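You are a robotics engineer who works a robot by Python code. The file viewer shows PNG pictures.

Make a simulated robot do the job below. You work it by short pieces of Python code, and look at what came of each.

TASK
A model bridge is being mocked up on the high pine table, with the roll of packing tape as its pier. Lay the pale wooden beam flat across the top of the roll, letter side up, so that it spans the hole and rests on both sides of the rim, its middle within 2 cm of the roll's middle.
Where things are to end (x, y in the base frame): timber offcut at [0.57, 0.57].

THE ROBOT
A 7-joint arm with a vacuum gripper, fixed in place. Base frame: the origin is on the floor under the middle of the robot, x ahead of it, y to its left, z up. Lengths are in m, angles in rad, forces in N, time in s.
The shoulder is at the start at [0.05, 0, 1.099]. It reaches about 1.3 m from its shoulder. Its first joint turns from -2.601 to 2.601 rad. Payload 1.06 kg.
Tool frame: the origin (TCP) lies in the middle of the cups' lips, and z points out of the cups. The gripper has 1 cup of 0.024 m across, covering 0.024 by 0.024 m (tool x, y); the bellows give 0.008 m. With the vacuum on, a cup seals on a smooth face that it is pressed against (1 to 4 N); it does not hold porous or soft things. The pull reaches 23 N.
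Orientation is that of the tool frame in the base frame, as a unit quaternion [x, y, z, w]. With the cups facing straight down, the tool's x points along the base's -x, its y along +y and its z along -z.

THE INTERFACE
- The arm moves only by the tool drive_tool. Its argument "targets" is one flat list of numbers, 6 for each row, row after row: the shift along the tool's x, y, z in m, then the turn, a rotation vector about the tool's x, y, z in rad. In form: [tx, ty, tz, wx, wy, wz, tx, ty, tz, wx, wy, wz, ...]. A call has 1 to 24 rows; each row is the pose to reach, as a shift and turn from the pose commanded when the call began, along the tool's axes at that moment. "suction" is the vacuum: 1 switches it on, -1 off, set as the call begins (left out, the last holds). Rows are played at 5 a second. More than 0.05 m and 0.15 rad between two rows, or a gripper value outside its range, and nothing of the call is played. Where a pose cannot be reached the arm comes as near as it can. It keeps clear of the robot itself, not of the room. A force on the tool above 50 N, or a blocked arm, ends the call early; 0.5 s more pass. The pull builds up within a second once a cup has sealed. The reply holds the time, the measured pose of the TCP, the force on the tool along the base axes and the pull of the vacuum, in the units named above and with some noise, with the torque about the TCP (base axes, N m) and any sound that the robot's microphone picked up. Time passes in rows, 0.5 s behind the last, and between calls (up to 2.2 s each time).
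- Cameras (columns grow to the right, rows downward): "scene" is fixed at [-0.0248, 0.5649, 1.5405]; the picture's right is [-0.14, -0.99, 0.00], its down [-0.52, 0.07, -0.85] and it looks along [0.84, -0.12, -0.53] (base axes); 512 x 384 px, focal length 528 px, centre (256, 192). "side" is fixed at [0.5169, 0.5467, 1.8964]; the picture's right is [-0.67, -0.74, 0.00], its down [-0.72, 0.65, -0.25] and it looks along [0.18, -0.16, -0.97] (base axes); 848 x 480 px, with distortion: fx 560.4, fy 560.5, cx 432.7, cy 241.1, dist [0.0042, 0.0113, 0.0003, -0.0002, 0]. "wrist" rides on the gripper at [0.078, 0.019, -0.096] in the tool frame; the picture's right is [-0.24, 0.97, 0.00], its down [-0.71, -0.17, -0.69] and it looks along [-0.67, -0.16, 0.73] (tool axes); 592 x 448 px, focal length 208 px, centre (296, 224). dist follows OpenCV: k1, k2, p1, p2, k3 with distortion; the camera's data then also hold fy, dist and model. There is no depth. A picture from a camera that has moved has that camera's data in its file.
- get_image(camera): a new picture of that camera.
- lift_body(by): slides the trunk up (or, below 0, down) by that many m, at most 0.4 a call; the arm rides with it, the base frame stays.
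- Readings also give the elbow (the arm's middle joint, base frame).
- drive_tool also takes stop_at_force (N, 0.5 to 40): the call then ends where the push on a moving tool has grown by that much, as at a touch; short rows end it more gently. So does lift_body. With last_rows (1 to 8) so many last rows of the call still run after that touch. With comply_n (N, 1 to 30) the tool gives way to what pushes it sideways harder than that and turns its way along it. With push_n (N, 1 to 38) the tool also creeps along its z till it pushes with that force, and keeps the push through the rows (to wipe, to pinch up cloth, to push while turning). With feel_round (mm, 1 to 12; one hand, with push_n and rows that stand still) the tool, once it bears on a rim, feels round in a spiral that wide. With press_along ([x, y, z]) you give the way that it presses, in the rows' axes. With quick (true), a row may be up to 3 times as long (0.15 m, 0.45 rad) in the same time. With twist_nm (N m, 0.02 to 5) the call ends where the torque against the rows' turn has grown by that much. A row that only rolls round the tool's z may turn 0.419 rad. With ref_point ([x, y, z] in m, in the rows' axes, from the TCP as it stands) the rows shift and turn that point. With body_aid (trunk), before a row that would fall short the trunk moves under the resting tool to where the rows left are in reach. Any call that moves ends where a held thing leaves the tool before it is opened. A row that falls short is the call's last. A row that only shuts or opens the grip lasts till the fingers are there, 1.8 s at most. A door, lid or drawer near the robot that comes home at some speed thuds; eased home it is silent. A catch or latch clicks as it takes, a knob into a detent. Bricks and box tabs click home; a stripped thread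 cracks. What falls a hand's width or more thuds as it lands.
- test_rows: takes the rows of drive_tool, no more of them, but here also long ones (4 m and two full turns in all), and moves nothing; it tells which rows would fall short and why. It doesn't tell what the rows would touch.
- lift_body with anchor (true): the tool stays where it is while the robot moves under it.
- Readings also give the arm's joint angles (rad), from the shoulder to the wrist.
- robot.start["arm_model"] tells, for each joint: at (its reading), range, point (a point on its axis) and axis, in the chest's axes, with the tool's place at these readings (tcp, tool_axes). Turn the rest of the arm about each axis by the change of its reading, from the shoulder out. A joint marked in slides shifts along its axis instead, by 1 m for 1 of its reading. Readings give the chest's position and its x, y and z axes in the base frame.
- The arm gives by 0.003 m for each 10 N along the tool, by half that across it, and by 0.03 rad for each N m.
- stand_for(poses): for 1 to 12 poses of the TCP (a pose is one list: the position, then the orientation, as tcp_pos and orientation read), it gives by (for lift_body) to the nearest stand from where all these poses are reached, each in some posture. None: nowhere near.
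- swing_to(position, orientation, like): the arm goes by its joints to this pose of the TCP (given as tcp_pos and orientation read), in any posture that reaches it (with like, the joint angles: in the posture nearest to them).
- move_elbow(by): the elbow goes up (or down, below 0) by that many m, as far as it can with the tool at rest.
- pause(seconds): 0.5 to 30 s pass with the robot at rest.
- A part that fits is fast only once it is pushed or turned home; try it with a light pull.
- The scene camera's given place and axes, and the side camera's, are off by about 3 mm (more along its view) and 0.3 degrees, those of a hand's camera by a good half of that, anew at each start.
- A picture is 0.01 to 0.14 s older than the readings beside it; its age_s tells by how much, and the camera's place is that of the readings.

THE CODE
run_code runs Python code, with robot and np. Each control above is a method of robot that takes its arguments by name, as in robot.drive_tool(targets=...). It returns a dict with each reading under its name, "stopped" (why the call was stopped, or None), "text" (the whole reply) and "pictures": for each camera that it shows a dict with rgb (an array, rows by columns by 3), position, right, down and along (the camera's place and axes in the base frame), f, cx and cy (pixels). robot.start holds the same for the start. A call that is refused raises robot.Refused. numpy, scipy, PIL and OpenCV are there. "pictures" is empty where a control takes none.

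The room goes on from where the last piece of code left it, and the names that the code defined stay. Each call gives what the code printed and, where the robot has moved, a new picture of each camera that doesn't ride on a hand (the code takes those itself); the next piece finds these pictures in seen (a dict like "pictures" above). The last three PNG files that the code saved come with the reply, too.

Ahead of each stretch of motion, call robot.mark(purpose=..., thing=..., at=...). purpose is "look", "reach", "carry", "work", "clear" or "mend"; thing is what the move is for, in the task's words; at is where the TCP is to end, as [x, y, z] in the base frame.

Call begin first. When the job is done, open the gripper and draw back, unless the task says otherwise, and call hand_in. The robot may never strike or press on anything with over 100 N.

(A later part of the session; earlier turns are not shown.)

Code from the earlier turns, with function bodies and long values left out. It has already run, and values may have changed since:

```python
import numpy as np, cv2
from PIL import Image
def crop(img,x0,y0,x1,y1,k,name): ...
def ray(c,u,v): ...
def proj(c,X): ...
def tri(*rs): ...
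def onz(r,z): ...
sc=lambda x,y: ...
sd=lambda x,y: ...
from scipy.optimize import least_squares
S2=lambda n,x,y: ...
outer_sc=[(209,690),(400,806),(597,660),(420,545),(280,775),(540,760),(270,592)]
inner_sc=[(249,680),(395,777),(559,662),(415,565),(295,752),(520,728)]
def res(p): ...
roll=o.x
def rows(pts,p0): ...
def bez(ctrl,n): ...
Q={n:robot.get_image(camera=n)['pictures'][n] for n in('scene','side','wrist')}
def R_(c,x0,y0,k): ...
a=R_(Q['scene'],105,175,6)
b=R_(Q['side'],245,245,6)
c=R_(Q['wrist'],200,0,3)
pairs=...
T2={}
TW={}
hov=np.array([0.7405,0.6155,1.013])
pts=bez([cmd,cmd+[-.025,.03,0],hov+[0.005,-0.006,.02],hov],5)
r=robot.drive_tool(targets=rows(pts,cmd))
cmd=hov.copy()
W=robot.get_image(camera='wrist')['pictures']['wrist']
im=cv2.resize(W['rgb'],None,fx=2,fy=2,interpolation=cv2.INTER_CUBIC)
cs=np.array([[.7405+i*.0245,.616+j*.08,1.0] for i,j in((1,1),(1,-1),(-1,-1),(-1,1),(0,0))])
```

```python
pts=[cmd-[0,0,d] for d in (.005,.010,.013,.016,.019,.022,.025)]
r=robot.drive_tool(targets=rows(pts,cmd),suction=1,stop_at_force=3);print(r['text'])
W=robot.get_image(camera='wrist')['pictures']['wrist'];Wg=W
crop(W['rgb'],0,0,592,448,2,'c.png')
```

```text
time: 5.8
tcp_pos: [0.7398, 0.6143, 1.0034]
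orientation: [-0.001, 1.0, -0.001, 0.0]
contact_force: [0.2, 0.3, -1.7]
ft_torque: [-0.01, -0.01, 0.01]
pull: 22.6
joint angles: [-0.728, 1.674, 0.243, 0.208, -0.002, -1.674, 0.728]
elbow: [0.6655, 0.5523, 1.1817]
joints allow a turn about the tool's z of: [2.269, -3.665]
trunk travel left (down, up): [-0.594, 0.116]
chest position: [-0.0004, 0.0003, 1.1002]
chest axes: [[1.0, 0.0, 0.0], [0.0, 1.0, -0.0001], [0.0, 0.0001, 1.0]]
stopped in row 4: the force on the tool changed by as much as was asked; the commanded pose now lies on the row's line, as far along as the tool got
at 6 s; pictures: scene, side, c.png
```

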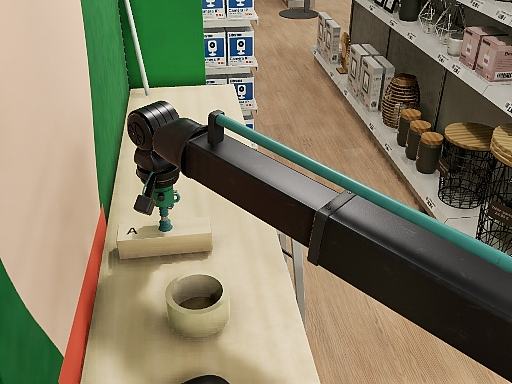

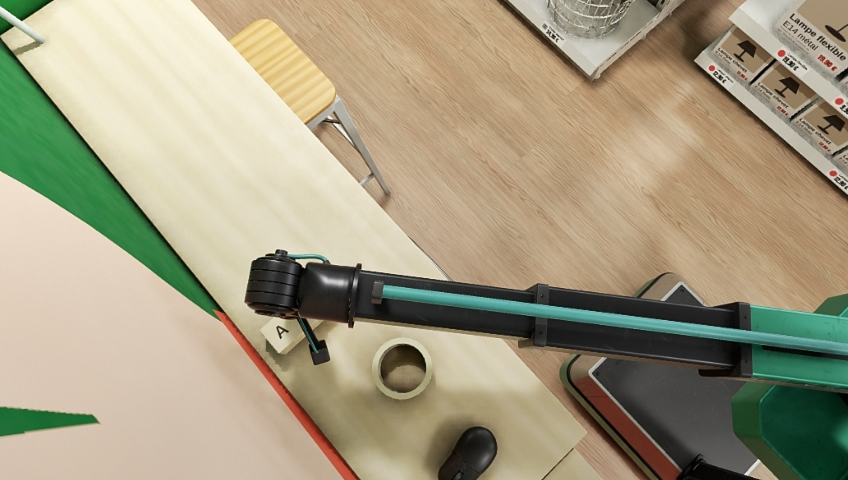

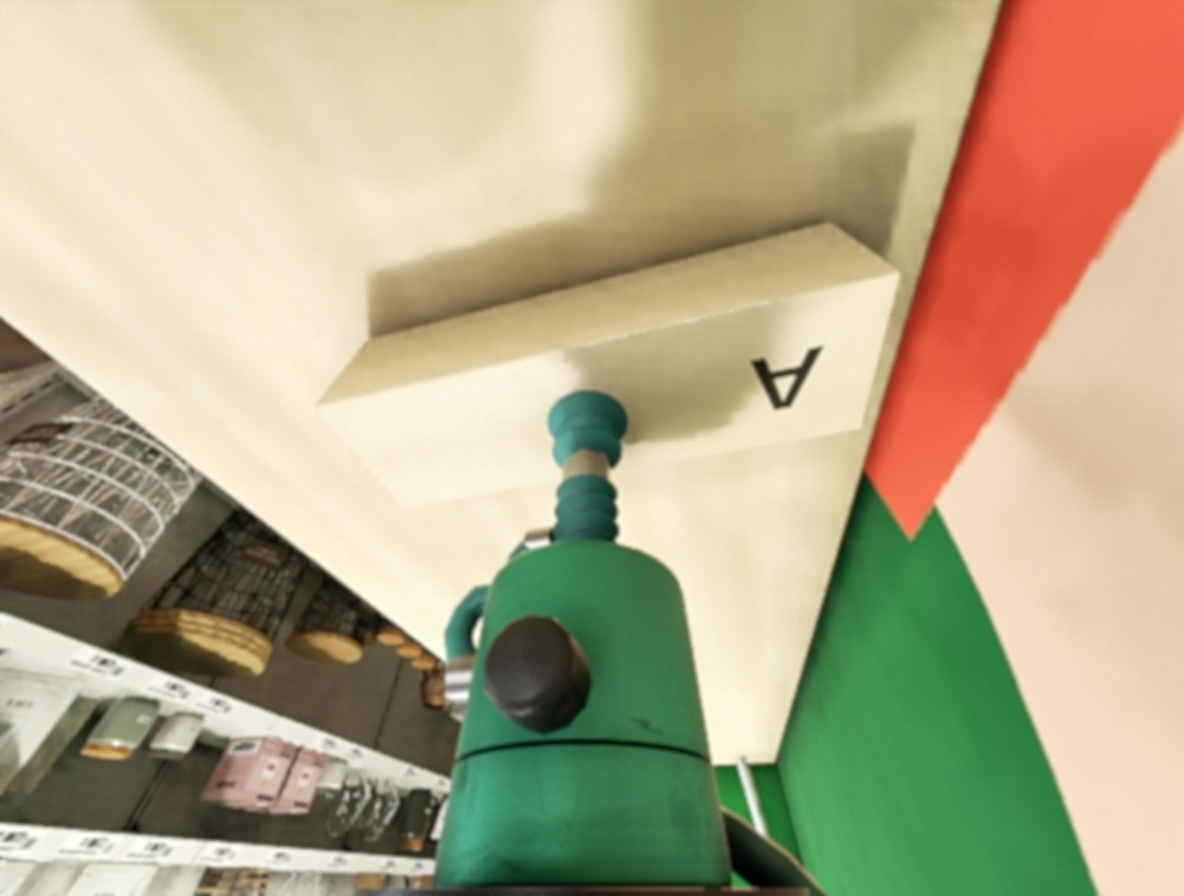

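```python
cmd=np.array([0.7405,0.6155,1.0032])
hov=np.array([0.568,0.568,1.068])
pts=bez([cmd,cmd+[0,0,.125],hov+[0.03,0.008,.06],hov],13)
print(pts)
robot.mark(purpose='carry',thing='pale wooden beam',at=[0.568,0.568,1.048])
r=robot.drive_tool(targets=rows(pts,cmd));print(r['text']);cmd=hov.copy()
Q={n:robot.get_image(camera=n)['pictures'][n] for n in('scene','side','wrist')}
crop(Q['scene']['rgb'],125,220,275,370,6,'a.png')
crop(Q['side']['rgb'],320,290,490,440,6,'b.png')
crop(Q['wrist']['rgb'],120,50,480,290,3,'c.png')
```

```text
[[0.7404 0.6155 1.0075]
 [0.7396 0.6153 1.0194]
 [0.7364 0.6144 1.0373]
 [0.7282 0.6121 1.0587]
 [0.7129 0.6079 1.0798]
 [0.6905 0.6016 1.0963]
 [0.6637 0.5942 1.1053]
 [0.6361 0.5867 1.1069]
 [0.611  0.5797 1.102 ]
 [0.5908 0.5742 1.0925]
 [0.5771 0.5705 1.0811]
 [0.5701 0.5685 1.0717]
 [0.568  0.568  1.068 ]]
time: 8.9
tcp_pos: [0.5673, 0.5681, 1.0674]
orientation: [-0.001, 1.0, 0.0, 0.0]
contact_force: [-0.3, 0.3, -2.0]
ft_torque: [0.0, 0.01, 0.07]
pull: 23.3
joint angles: [-0.833, 1.778, 0.169, 0.136, 0.0, -1.778, 0.833]
elbow: [0.5004, 0.4979, 1.2413]
joints allow a turn about the tool's z of: [2.094, -3.84]
trunk travel left (down, up): [-0.594, 0.116]
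chest position: [-0.0004, 0.0004, 1.1002]
chest axes: [[1.0, 0.0, 0.0], [0.0, 1.0, -0.0002], [0.0, 0.0002, 1.0]]
at 9 s; pictures: scene, side, a.png, b.png, c.png
```

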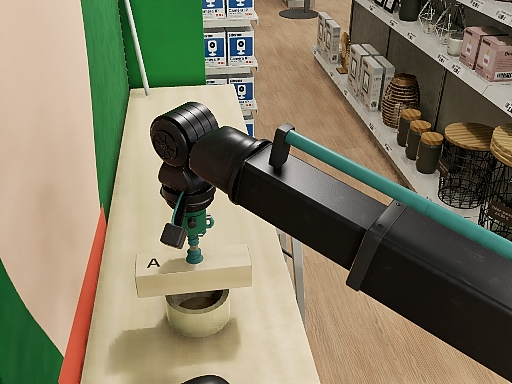

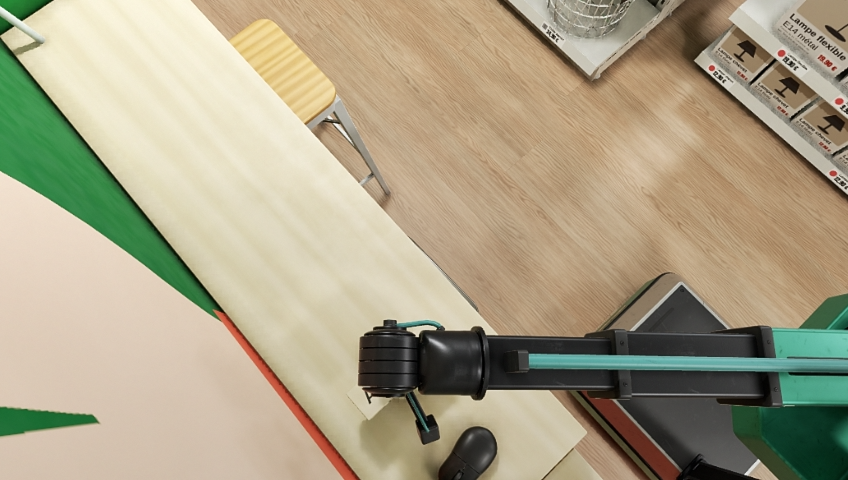

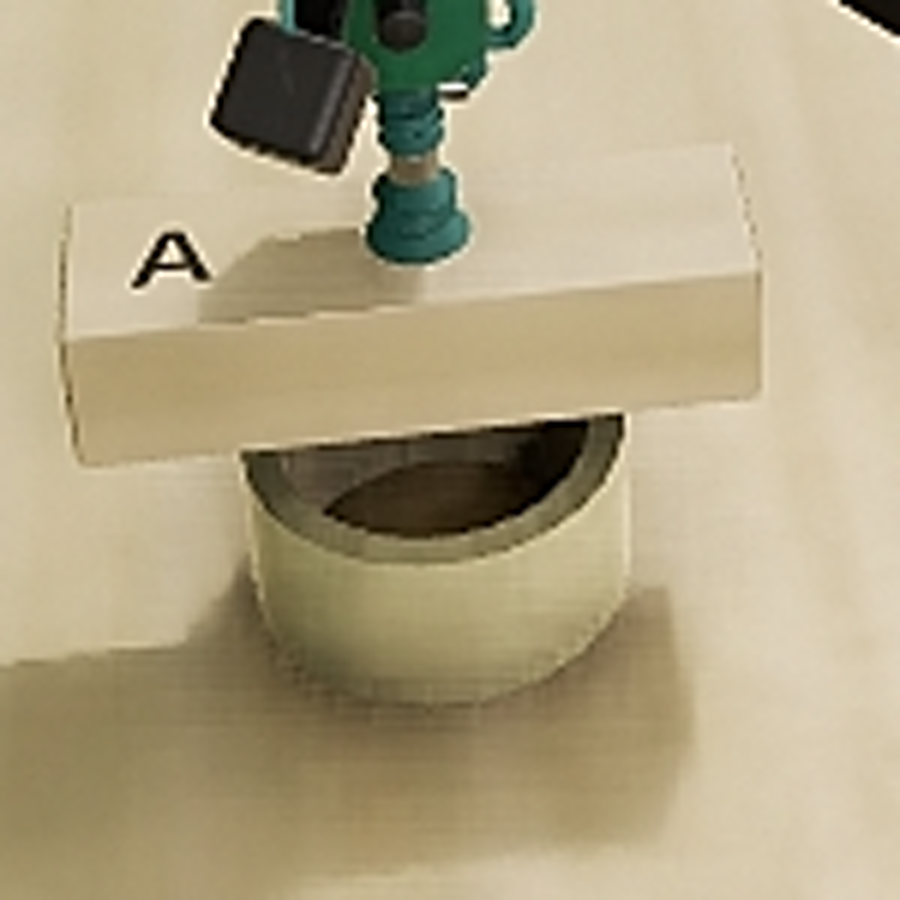

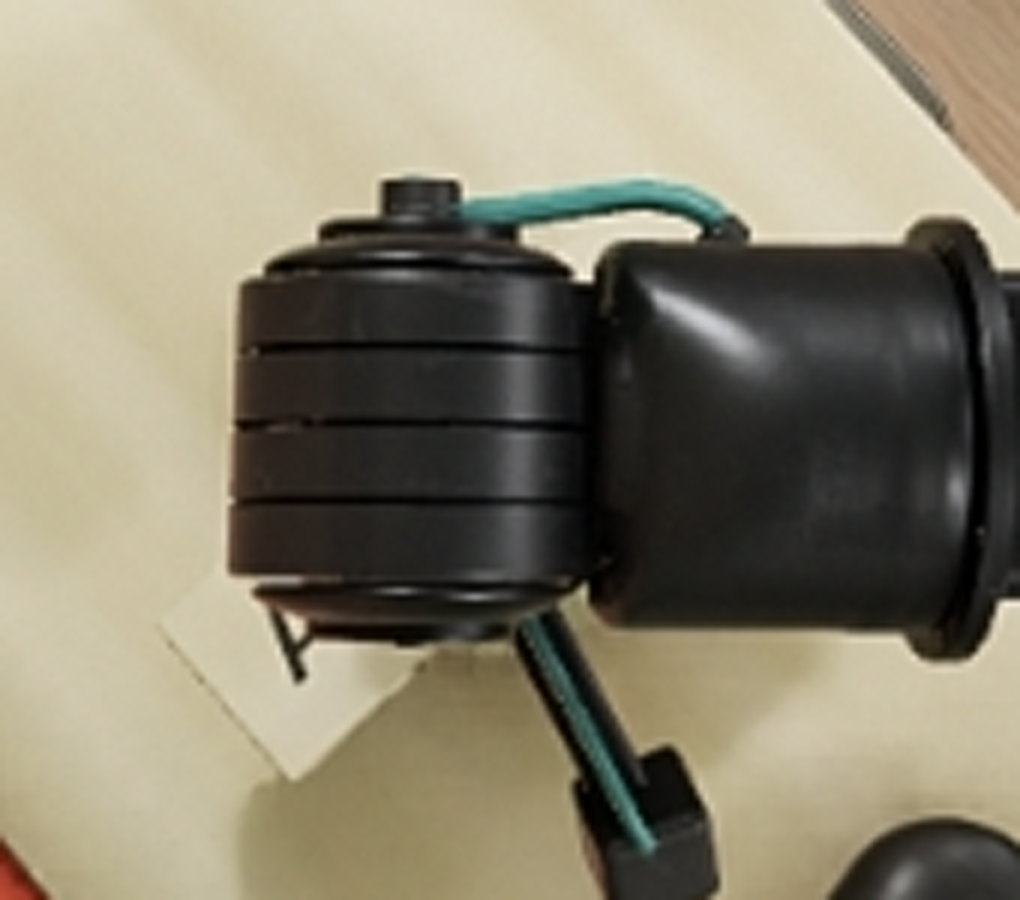

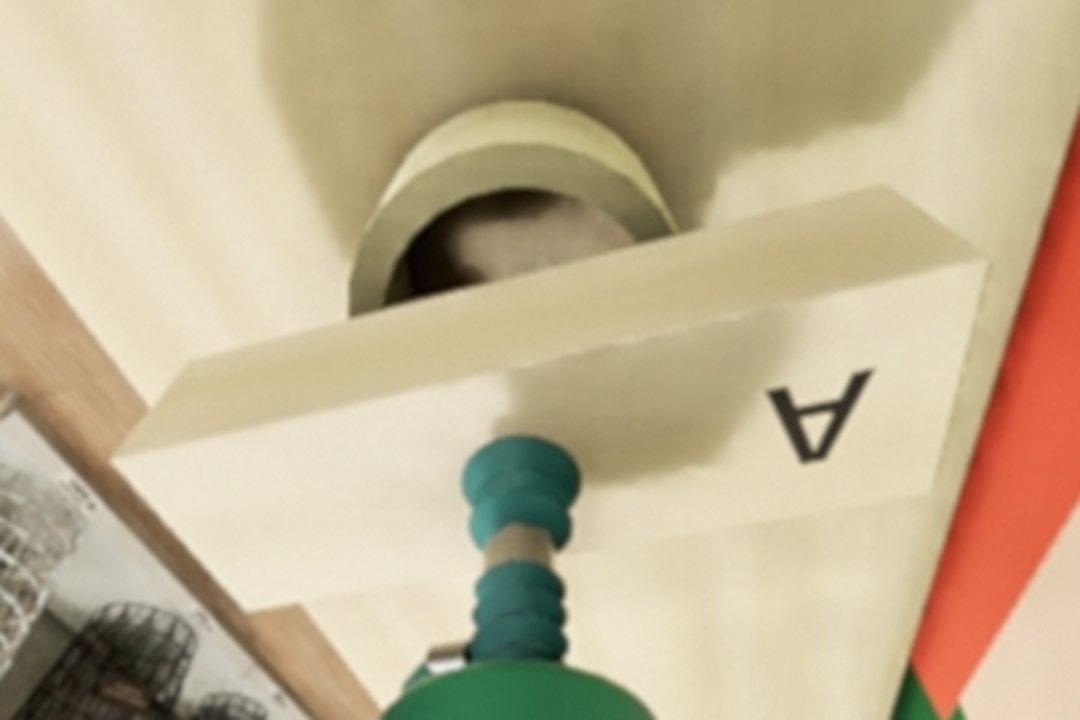

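```python
a=R_(Q['scene'],125,220,6);c=R_(Q['wrist'],120,50,3)
print('beam scene',np.mean([onz(a(*q),1.066) for q in[(73,202),(730,143),(759,269),(64,342)]],0))
print('beam wrist',np.mean([onz(c(*q),1.066) for q in[(112,459),(987,260),(931,493),(246,610)]],0))
def circ(f,outer,inner,z):
    def res(p): return [np.linalg.norm(onz(f(*q),z)[:2]-p[:2])-R for pts,R in((outer,p[2]),(inner,p[3])) for q in pts]
    return least_squares(res,[.57,.57,.047,.037]).x
for z in(1.005,1.01):
    print(z,'roll wrist',circ(c,[(349,300),(375,220),(450,160),(530,143),(620,172),(670,228)],[(385,300),(430,220),(520,188),(590,203),(636,240)],z))
    print(z,'roll scene',circ(a,[(240,460),(300,532),(430,566),(560,528),(625,425)],[(280,452),(325,512),(425,537),(550,488),(589,424)],z), circ(sc,outer_sc,inner_sc,z))
```

```text
beam scene [0.5651 0.5734 1.066 ]
beam wrist [0.5658 0.5672 1.066 ]
1.005 roll wrist [0.5664 0.565  0.0463 0.0376]
1.005 roll scene [0.5664 0.5714 0.0473 0.0377] [0.566  0.5713 0.0467 0.0376]
1.01 roll wrist [0.564  0.5656 0.0449 0.0365]
1.01 roll scene [0.5608 0.5714 0.0468 0.0373] [0.5605 0.5712 0.0463 0.0373]
at 9 s; pictures: none, as the robot has not moved
```

```python
pts=[cmd-[0,.001,d] for d in (.005,.010,.014,.017,.019,.021,.023,.025,.027,.029,.031)]
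r=robot.drive_tool(targets=rows(pts,cmd),stop_at_force=3.5);print(r['text'])
Q={n:robot.get_image(camera=n)['pictures'][n] for n in('scene','wrist')}
crop(Q['scene']['rgb'],125,220,275,370,6,'a.png')
crop(Q['wrist']['rgb'],120,50,480,290,3,'c.png')
```

```text
time: 10.9
tcp_pos: [0.5681, 0.5669, 1.0469]
orientation: [-0.001, 1.0, 0.0, 0.0]
contact_force: [-1.0, 0.7, -1.8]
ft_torque: [0.0, -0.04, 0.01]
pull: 23.3
joint angles: [-0.831, 1.752, 0.168, 0.134, -0.002, -1.752, 0.831]
elbow: [0.5021, 0.4935, 1.2226]
joints allow a turn about the tool's z of: [2.094, -3.84]
trunk travel left (down, up): [-0.594, 0.116]
chest position: [-0.0004, 0.0003, 1.1002]
chest axes: [[1.0, 0.0, 0.0], [0.0, 1.0, -0.0001], [0.0, 0.0001, 1.0]]
stopped in row 8: the force on the tool changed by as much as was asked; the commanded pose now lies on the row's line, as far along as the tool got
at 11 s; pictures: scene, side, a.png, c.png
```

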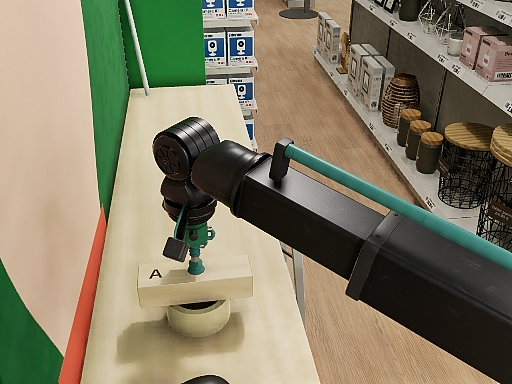

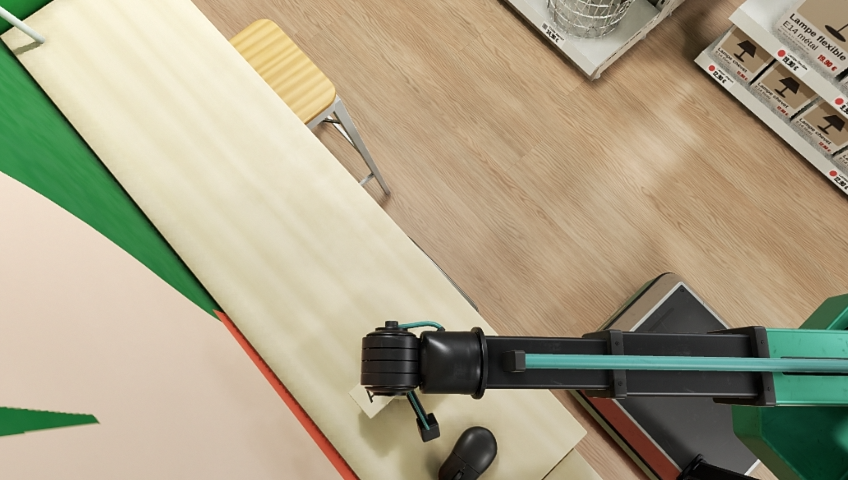

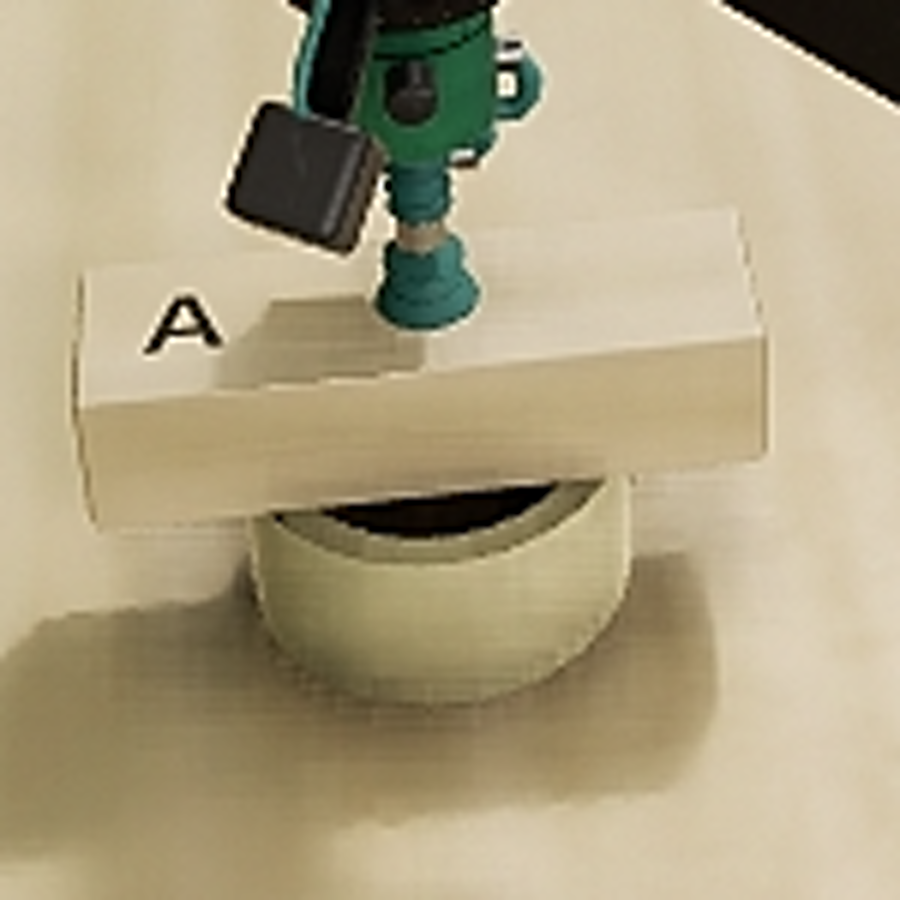

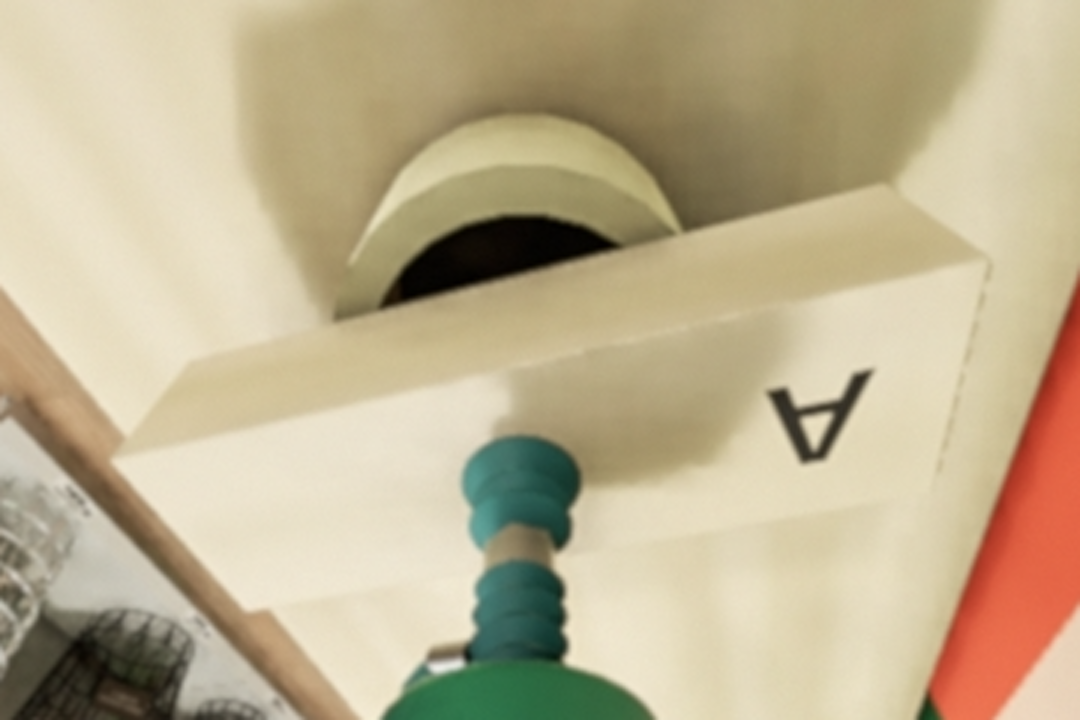

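```python
r=robot.drive_tool(targets=[0,0,.0015,0,0,0]);print(r['text'])
```

```text
time: 11.3
tcp_pos: [0.5682, 0.567, 1.0466]
orientation: [-0.001, 1.0, 0.0, 0.0]
contact_force: [0.3, 1.4, 1.9]
ft_torque: [-0.01, 0.01, 0.0]
pull: 22.5
joint angles: [-0.831, 1.752, 0.168, 0.134, 0.0, -1.751, 0.831]
elbow: [0.501, 0.4957, 1.2204]
joints allow a turn about the tool's z of: [2.094, -3.84]
trunk travel left (down, up): [-0.594, 0.116]
chest position: [-0.0006, 0.0001, 1.1003]
chest axes: [[1.0, 0.0, 0.0001], [0.0, 1.0, 0.0001], [-0.0001, -0.0001, 1.0]]
at 11 s; pictures: scene, side
```

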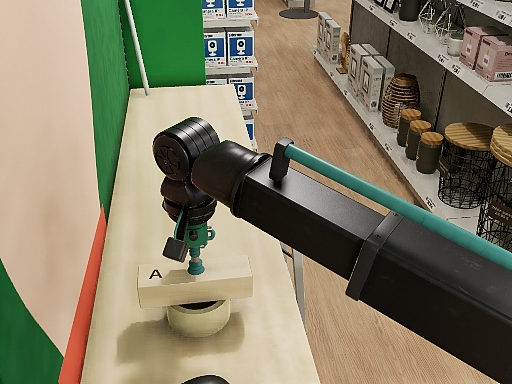

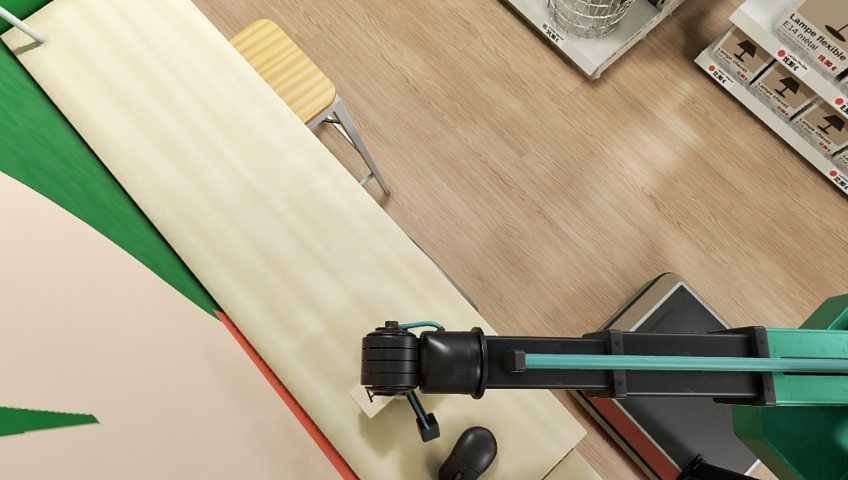

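```python
cmd=np.array([0.568,0.567,1.0455]); end=np.array([0.62,0.46,1.19])
robot.mark(purpose='clear',thing='pale wooden beam',at=end.tolist())
r=robot.drive_tool(targets=[0]*6,suction=-1);print(r['text'])
if r['pull']>1.0:
    r=robot.pause(seconds=0.5);print(r['text'])
if r['pull']<1.0:
    pts=bez([cmd,cmd+[0,0,.08],end+[-.03,.06,-.03],end],9)
    r=robot.drive_tool(targets=rows(pts,cmd));print(r['text'])
Q={n:robot.get_image(camera=n)['pictures'][n] for n in('scene','side')}
crop(Q['scene']['rgb'],125,220,275,370,6,'a.png')
crop(Q['side']['rgb'],320,290,490,440,6,'b.png')
```

```text
time: 12.1
tcp_pos: [0.5672, 0.567, 1.0457]
orientation: [-0.001, 1.0, 0.0, 0.0]
contact_force: [0.3, 0.1, 0.4]
mean force: [0.31, -0.26, 1.15]
ft_torque: [0.02, -0.02, 0.0]
pull: 0.0
joint angles: [-0.831, 1.751, 0.168, 0.134, 0.0, -1.751, 0.831]
elbow: [0.5002, 0.4943, 1.2218]
joints allow a turn about the tool's z of: [2.094, -3.84]
trunk travel left (down, up): [-0.594, 0.116]
chest position: [-0.0005, 0.0003, 1.1002]
chest axes: [[1.0, 0.0, 0.0001], [0.0, 1.0, -0.0001], [-0.0001, 0.0001, 1.0]]
time: 14.4
tcp_pos: [0.6201, 0.4607, 1.1895]
orientation: [-0.001, 1.0, 0.0, 0.0]
contact_force: [0.0, -0.2, 0.1]
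ft_torque: [0.01, 0.02, -0.03]
pull: 0.1
joint angles: [-0.681, 1.939, 0.169, 0.138, 0.0, -1.939, 0.681]
elbow: [0.5481, 0.4004, 1.3478]
joints allow a turn about the tool's z of: [2.269, -0.698]
trunk travel left (down, up): [-0.594, 0.116]
chest position: [-0.0004, 0.0003, 1.1002]
chest axes: [[1.0, 0.0, 0.0], [0.0, 1.0, -0.0001], [0.0, 0.0001, 1.0]]
at 14 s; pictures: scene, side, a.png, b.png
```

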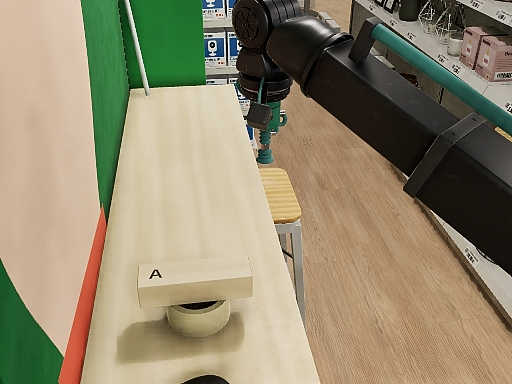

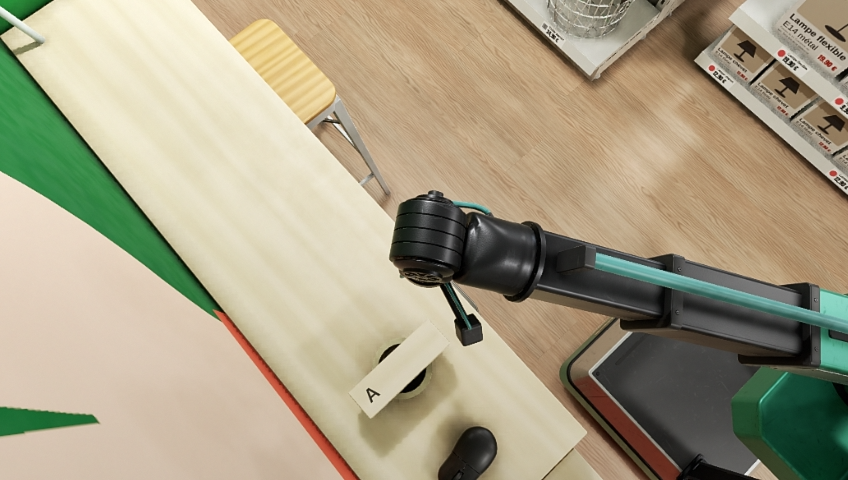

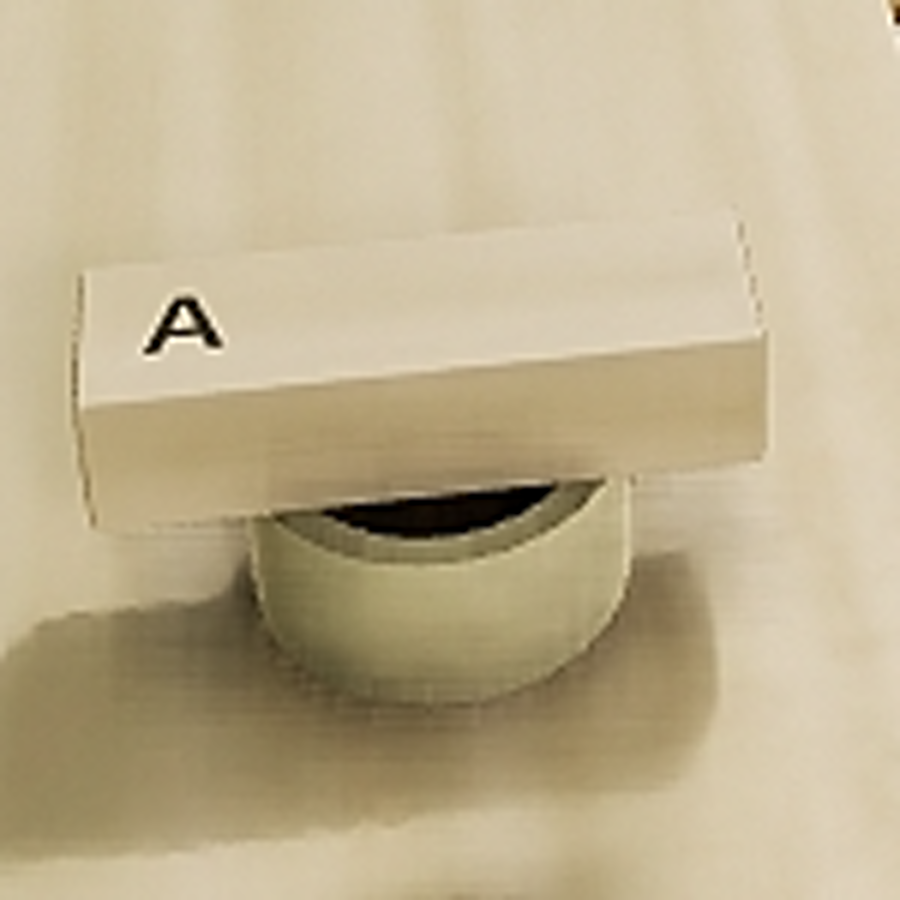

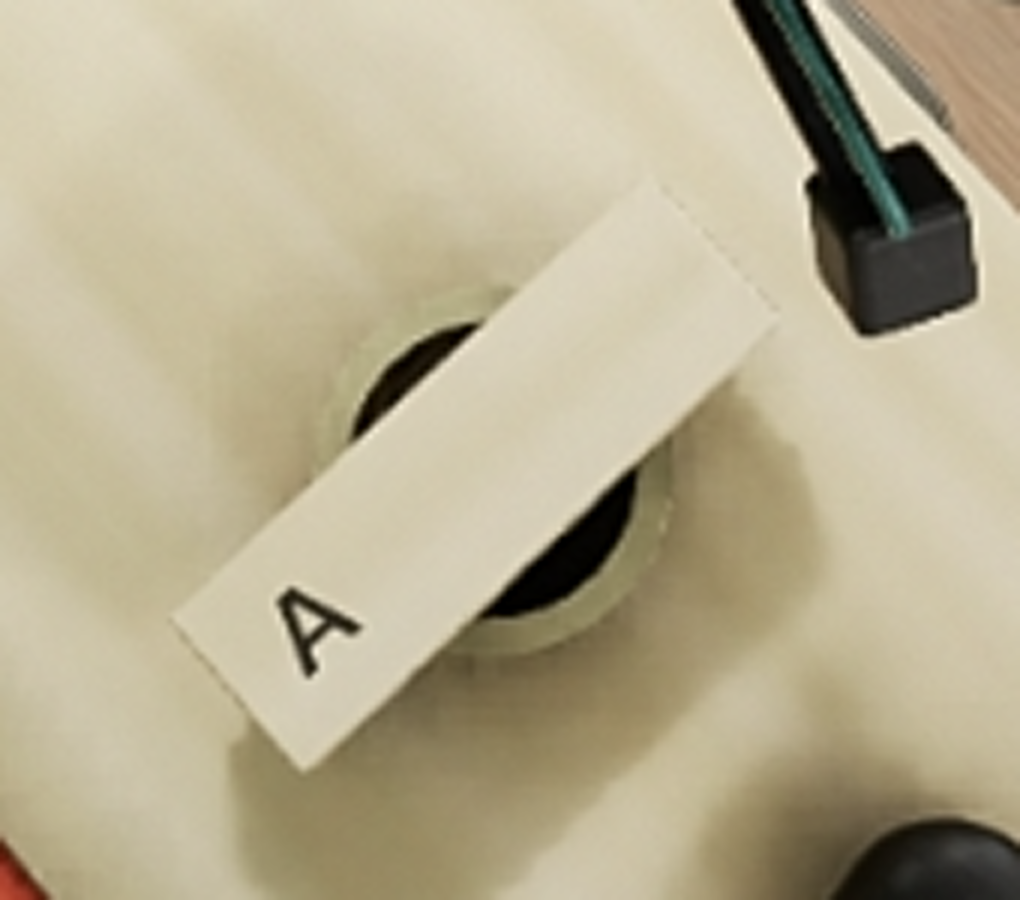

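```python
a=R_(Q['scene'],125,220,6);b=R_(Q['side'],320,290,6)
C=np.array([tri(a(*u),b(*v))[0] for u,v in[((84,270),(172,619)),((736,209),(650,175)),((765,334),(781,318)),((79,407),(303,772))]])
print(C,C.mean(0),np.linalg.norm(C.mean(0)[:2]-roll[:2]))
```

```text
[[0.5893 0.6504 1.0448]
 [0.5919 0.4911 1.0443]
 [0.5435 0.4903 1.045 ]
 [0.5407 0.6495 1.0441]] [0.5663 0.5703 1.0445] 0.0007789464667422391
at 14 s; pictures: none, as the robot has not moved
```

Request:
hand_in()

```text
Handed in.
```

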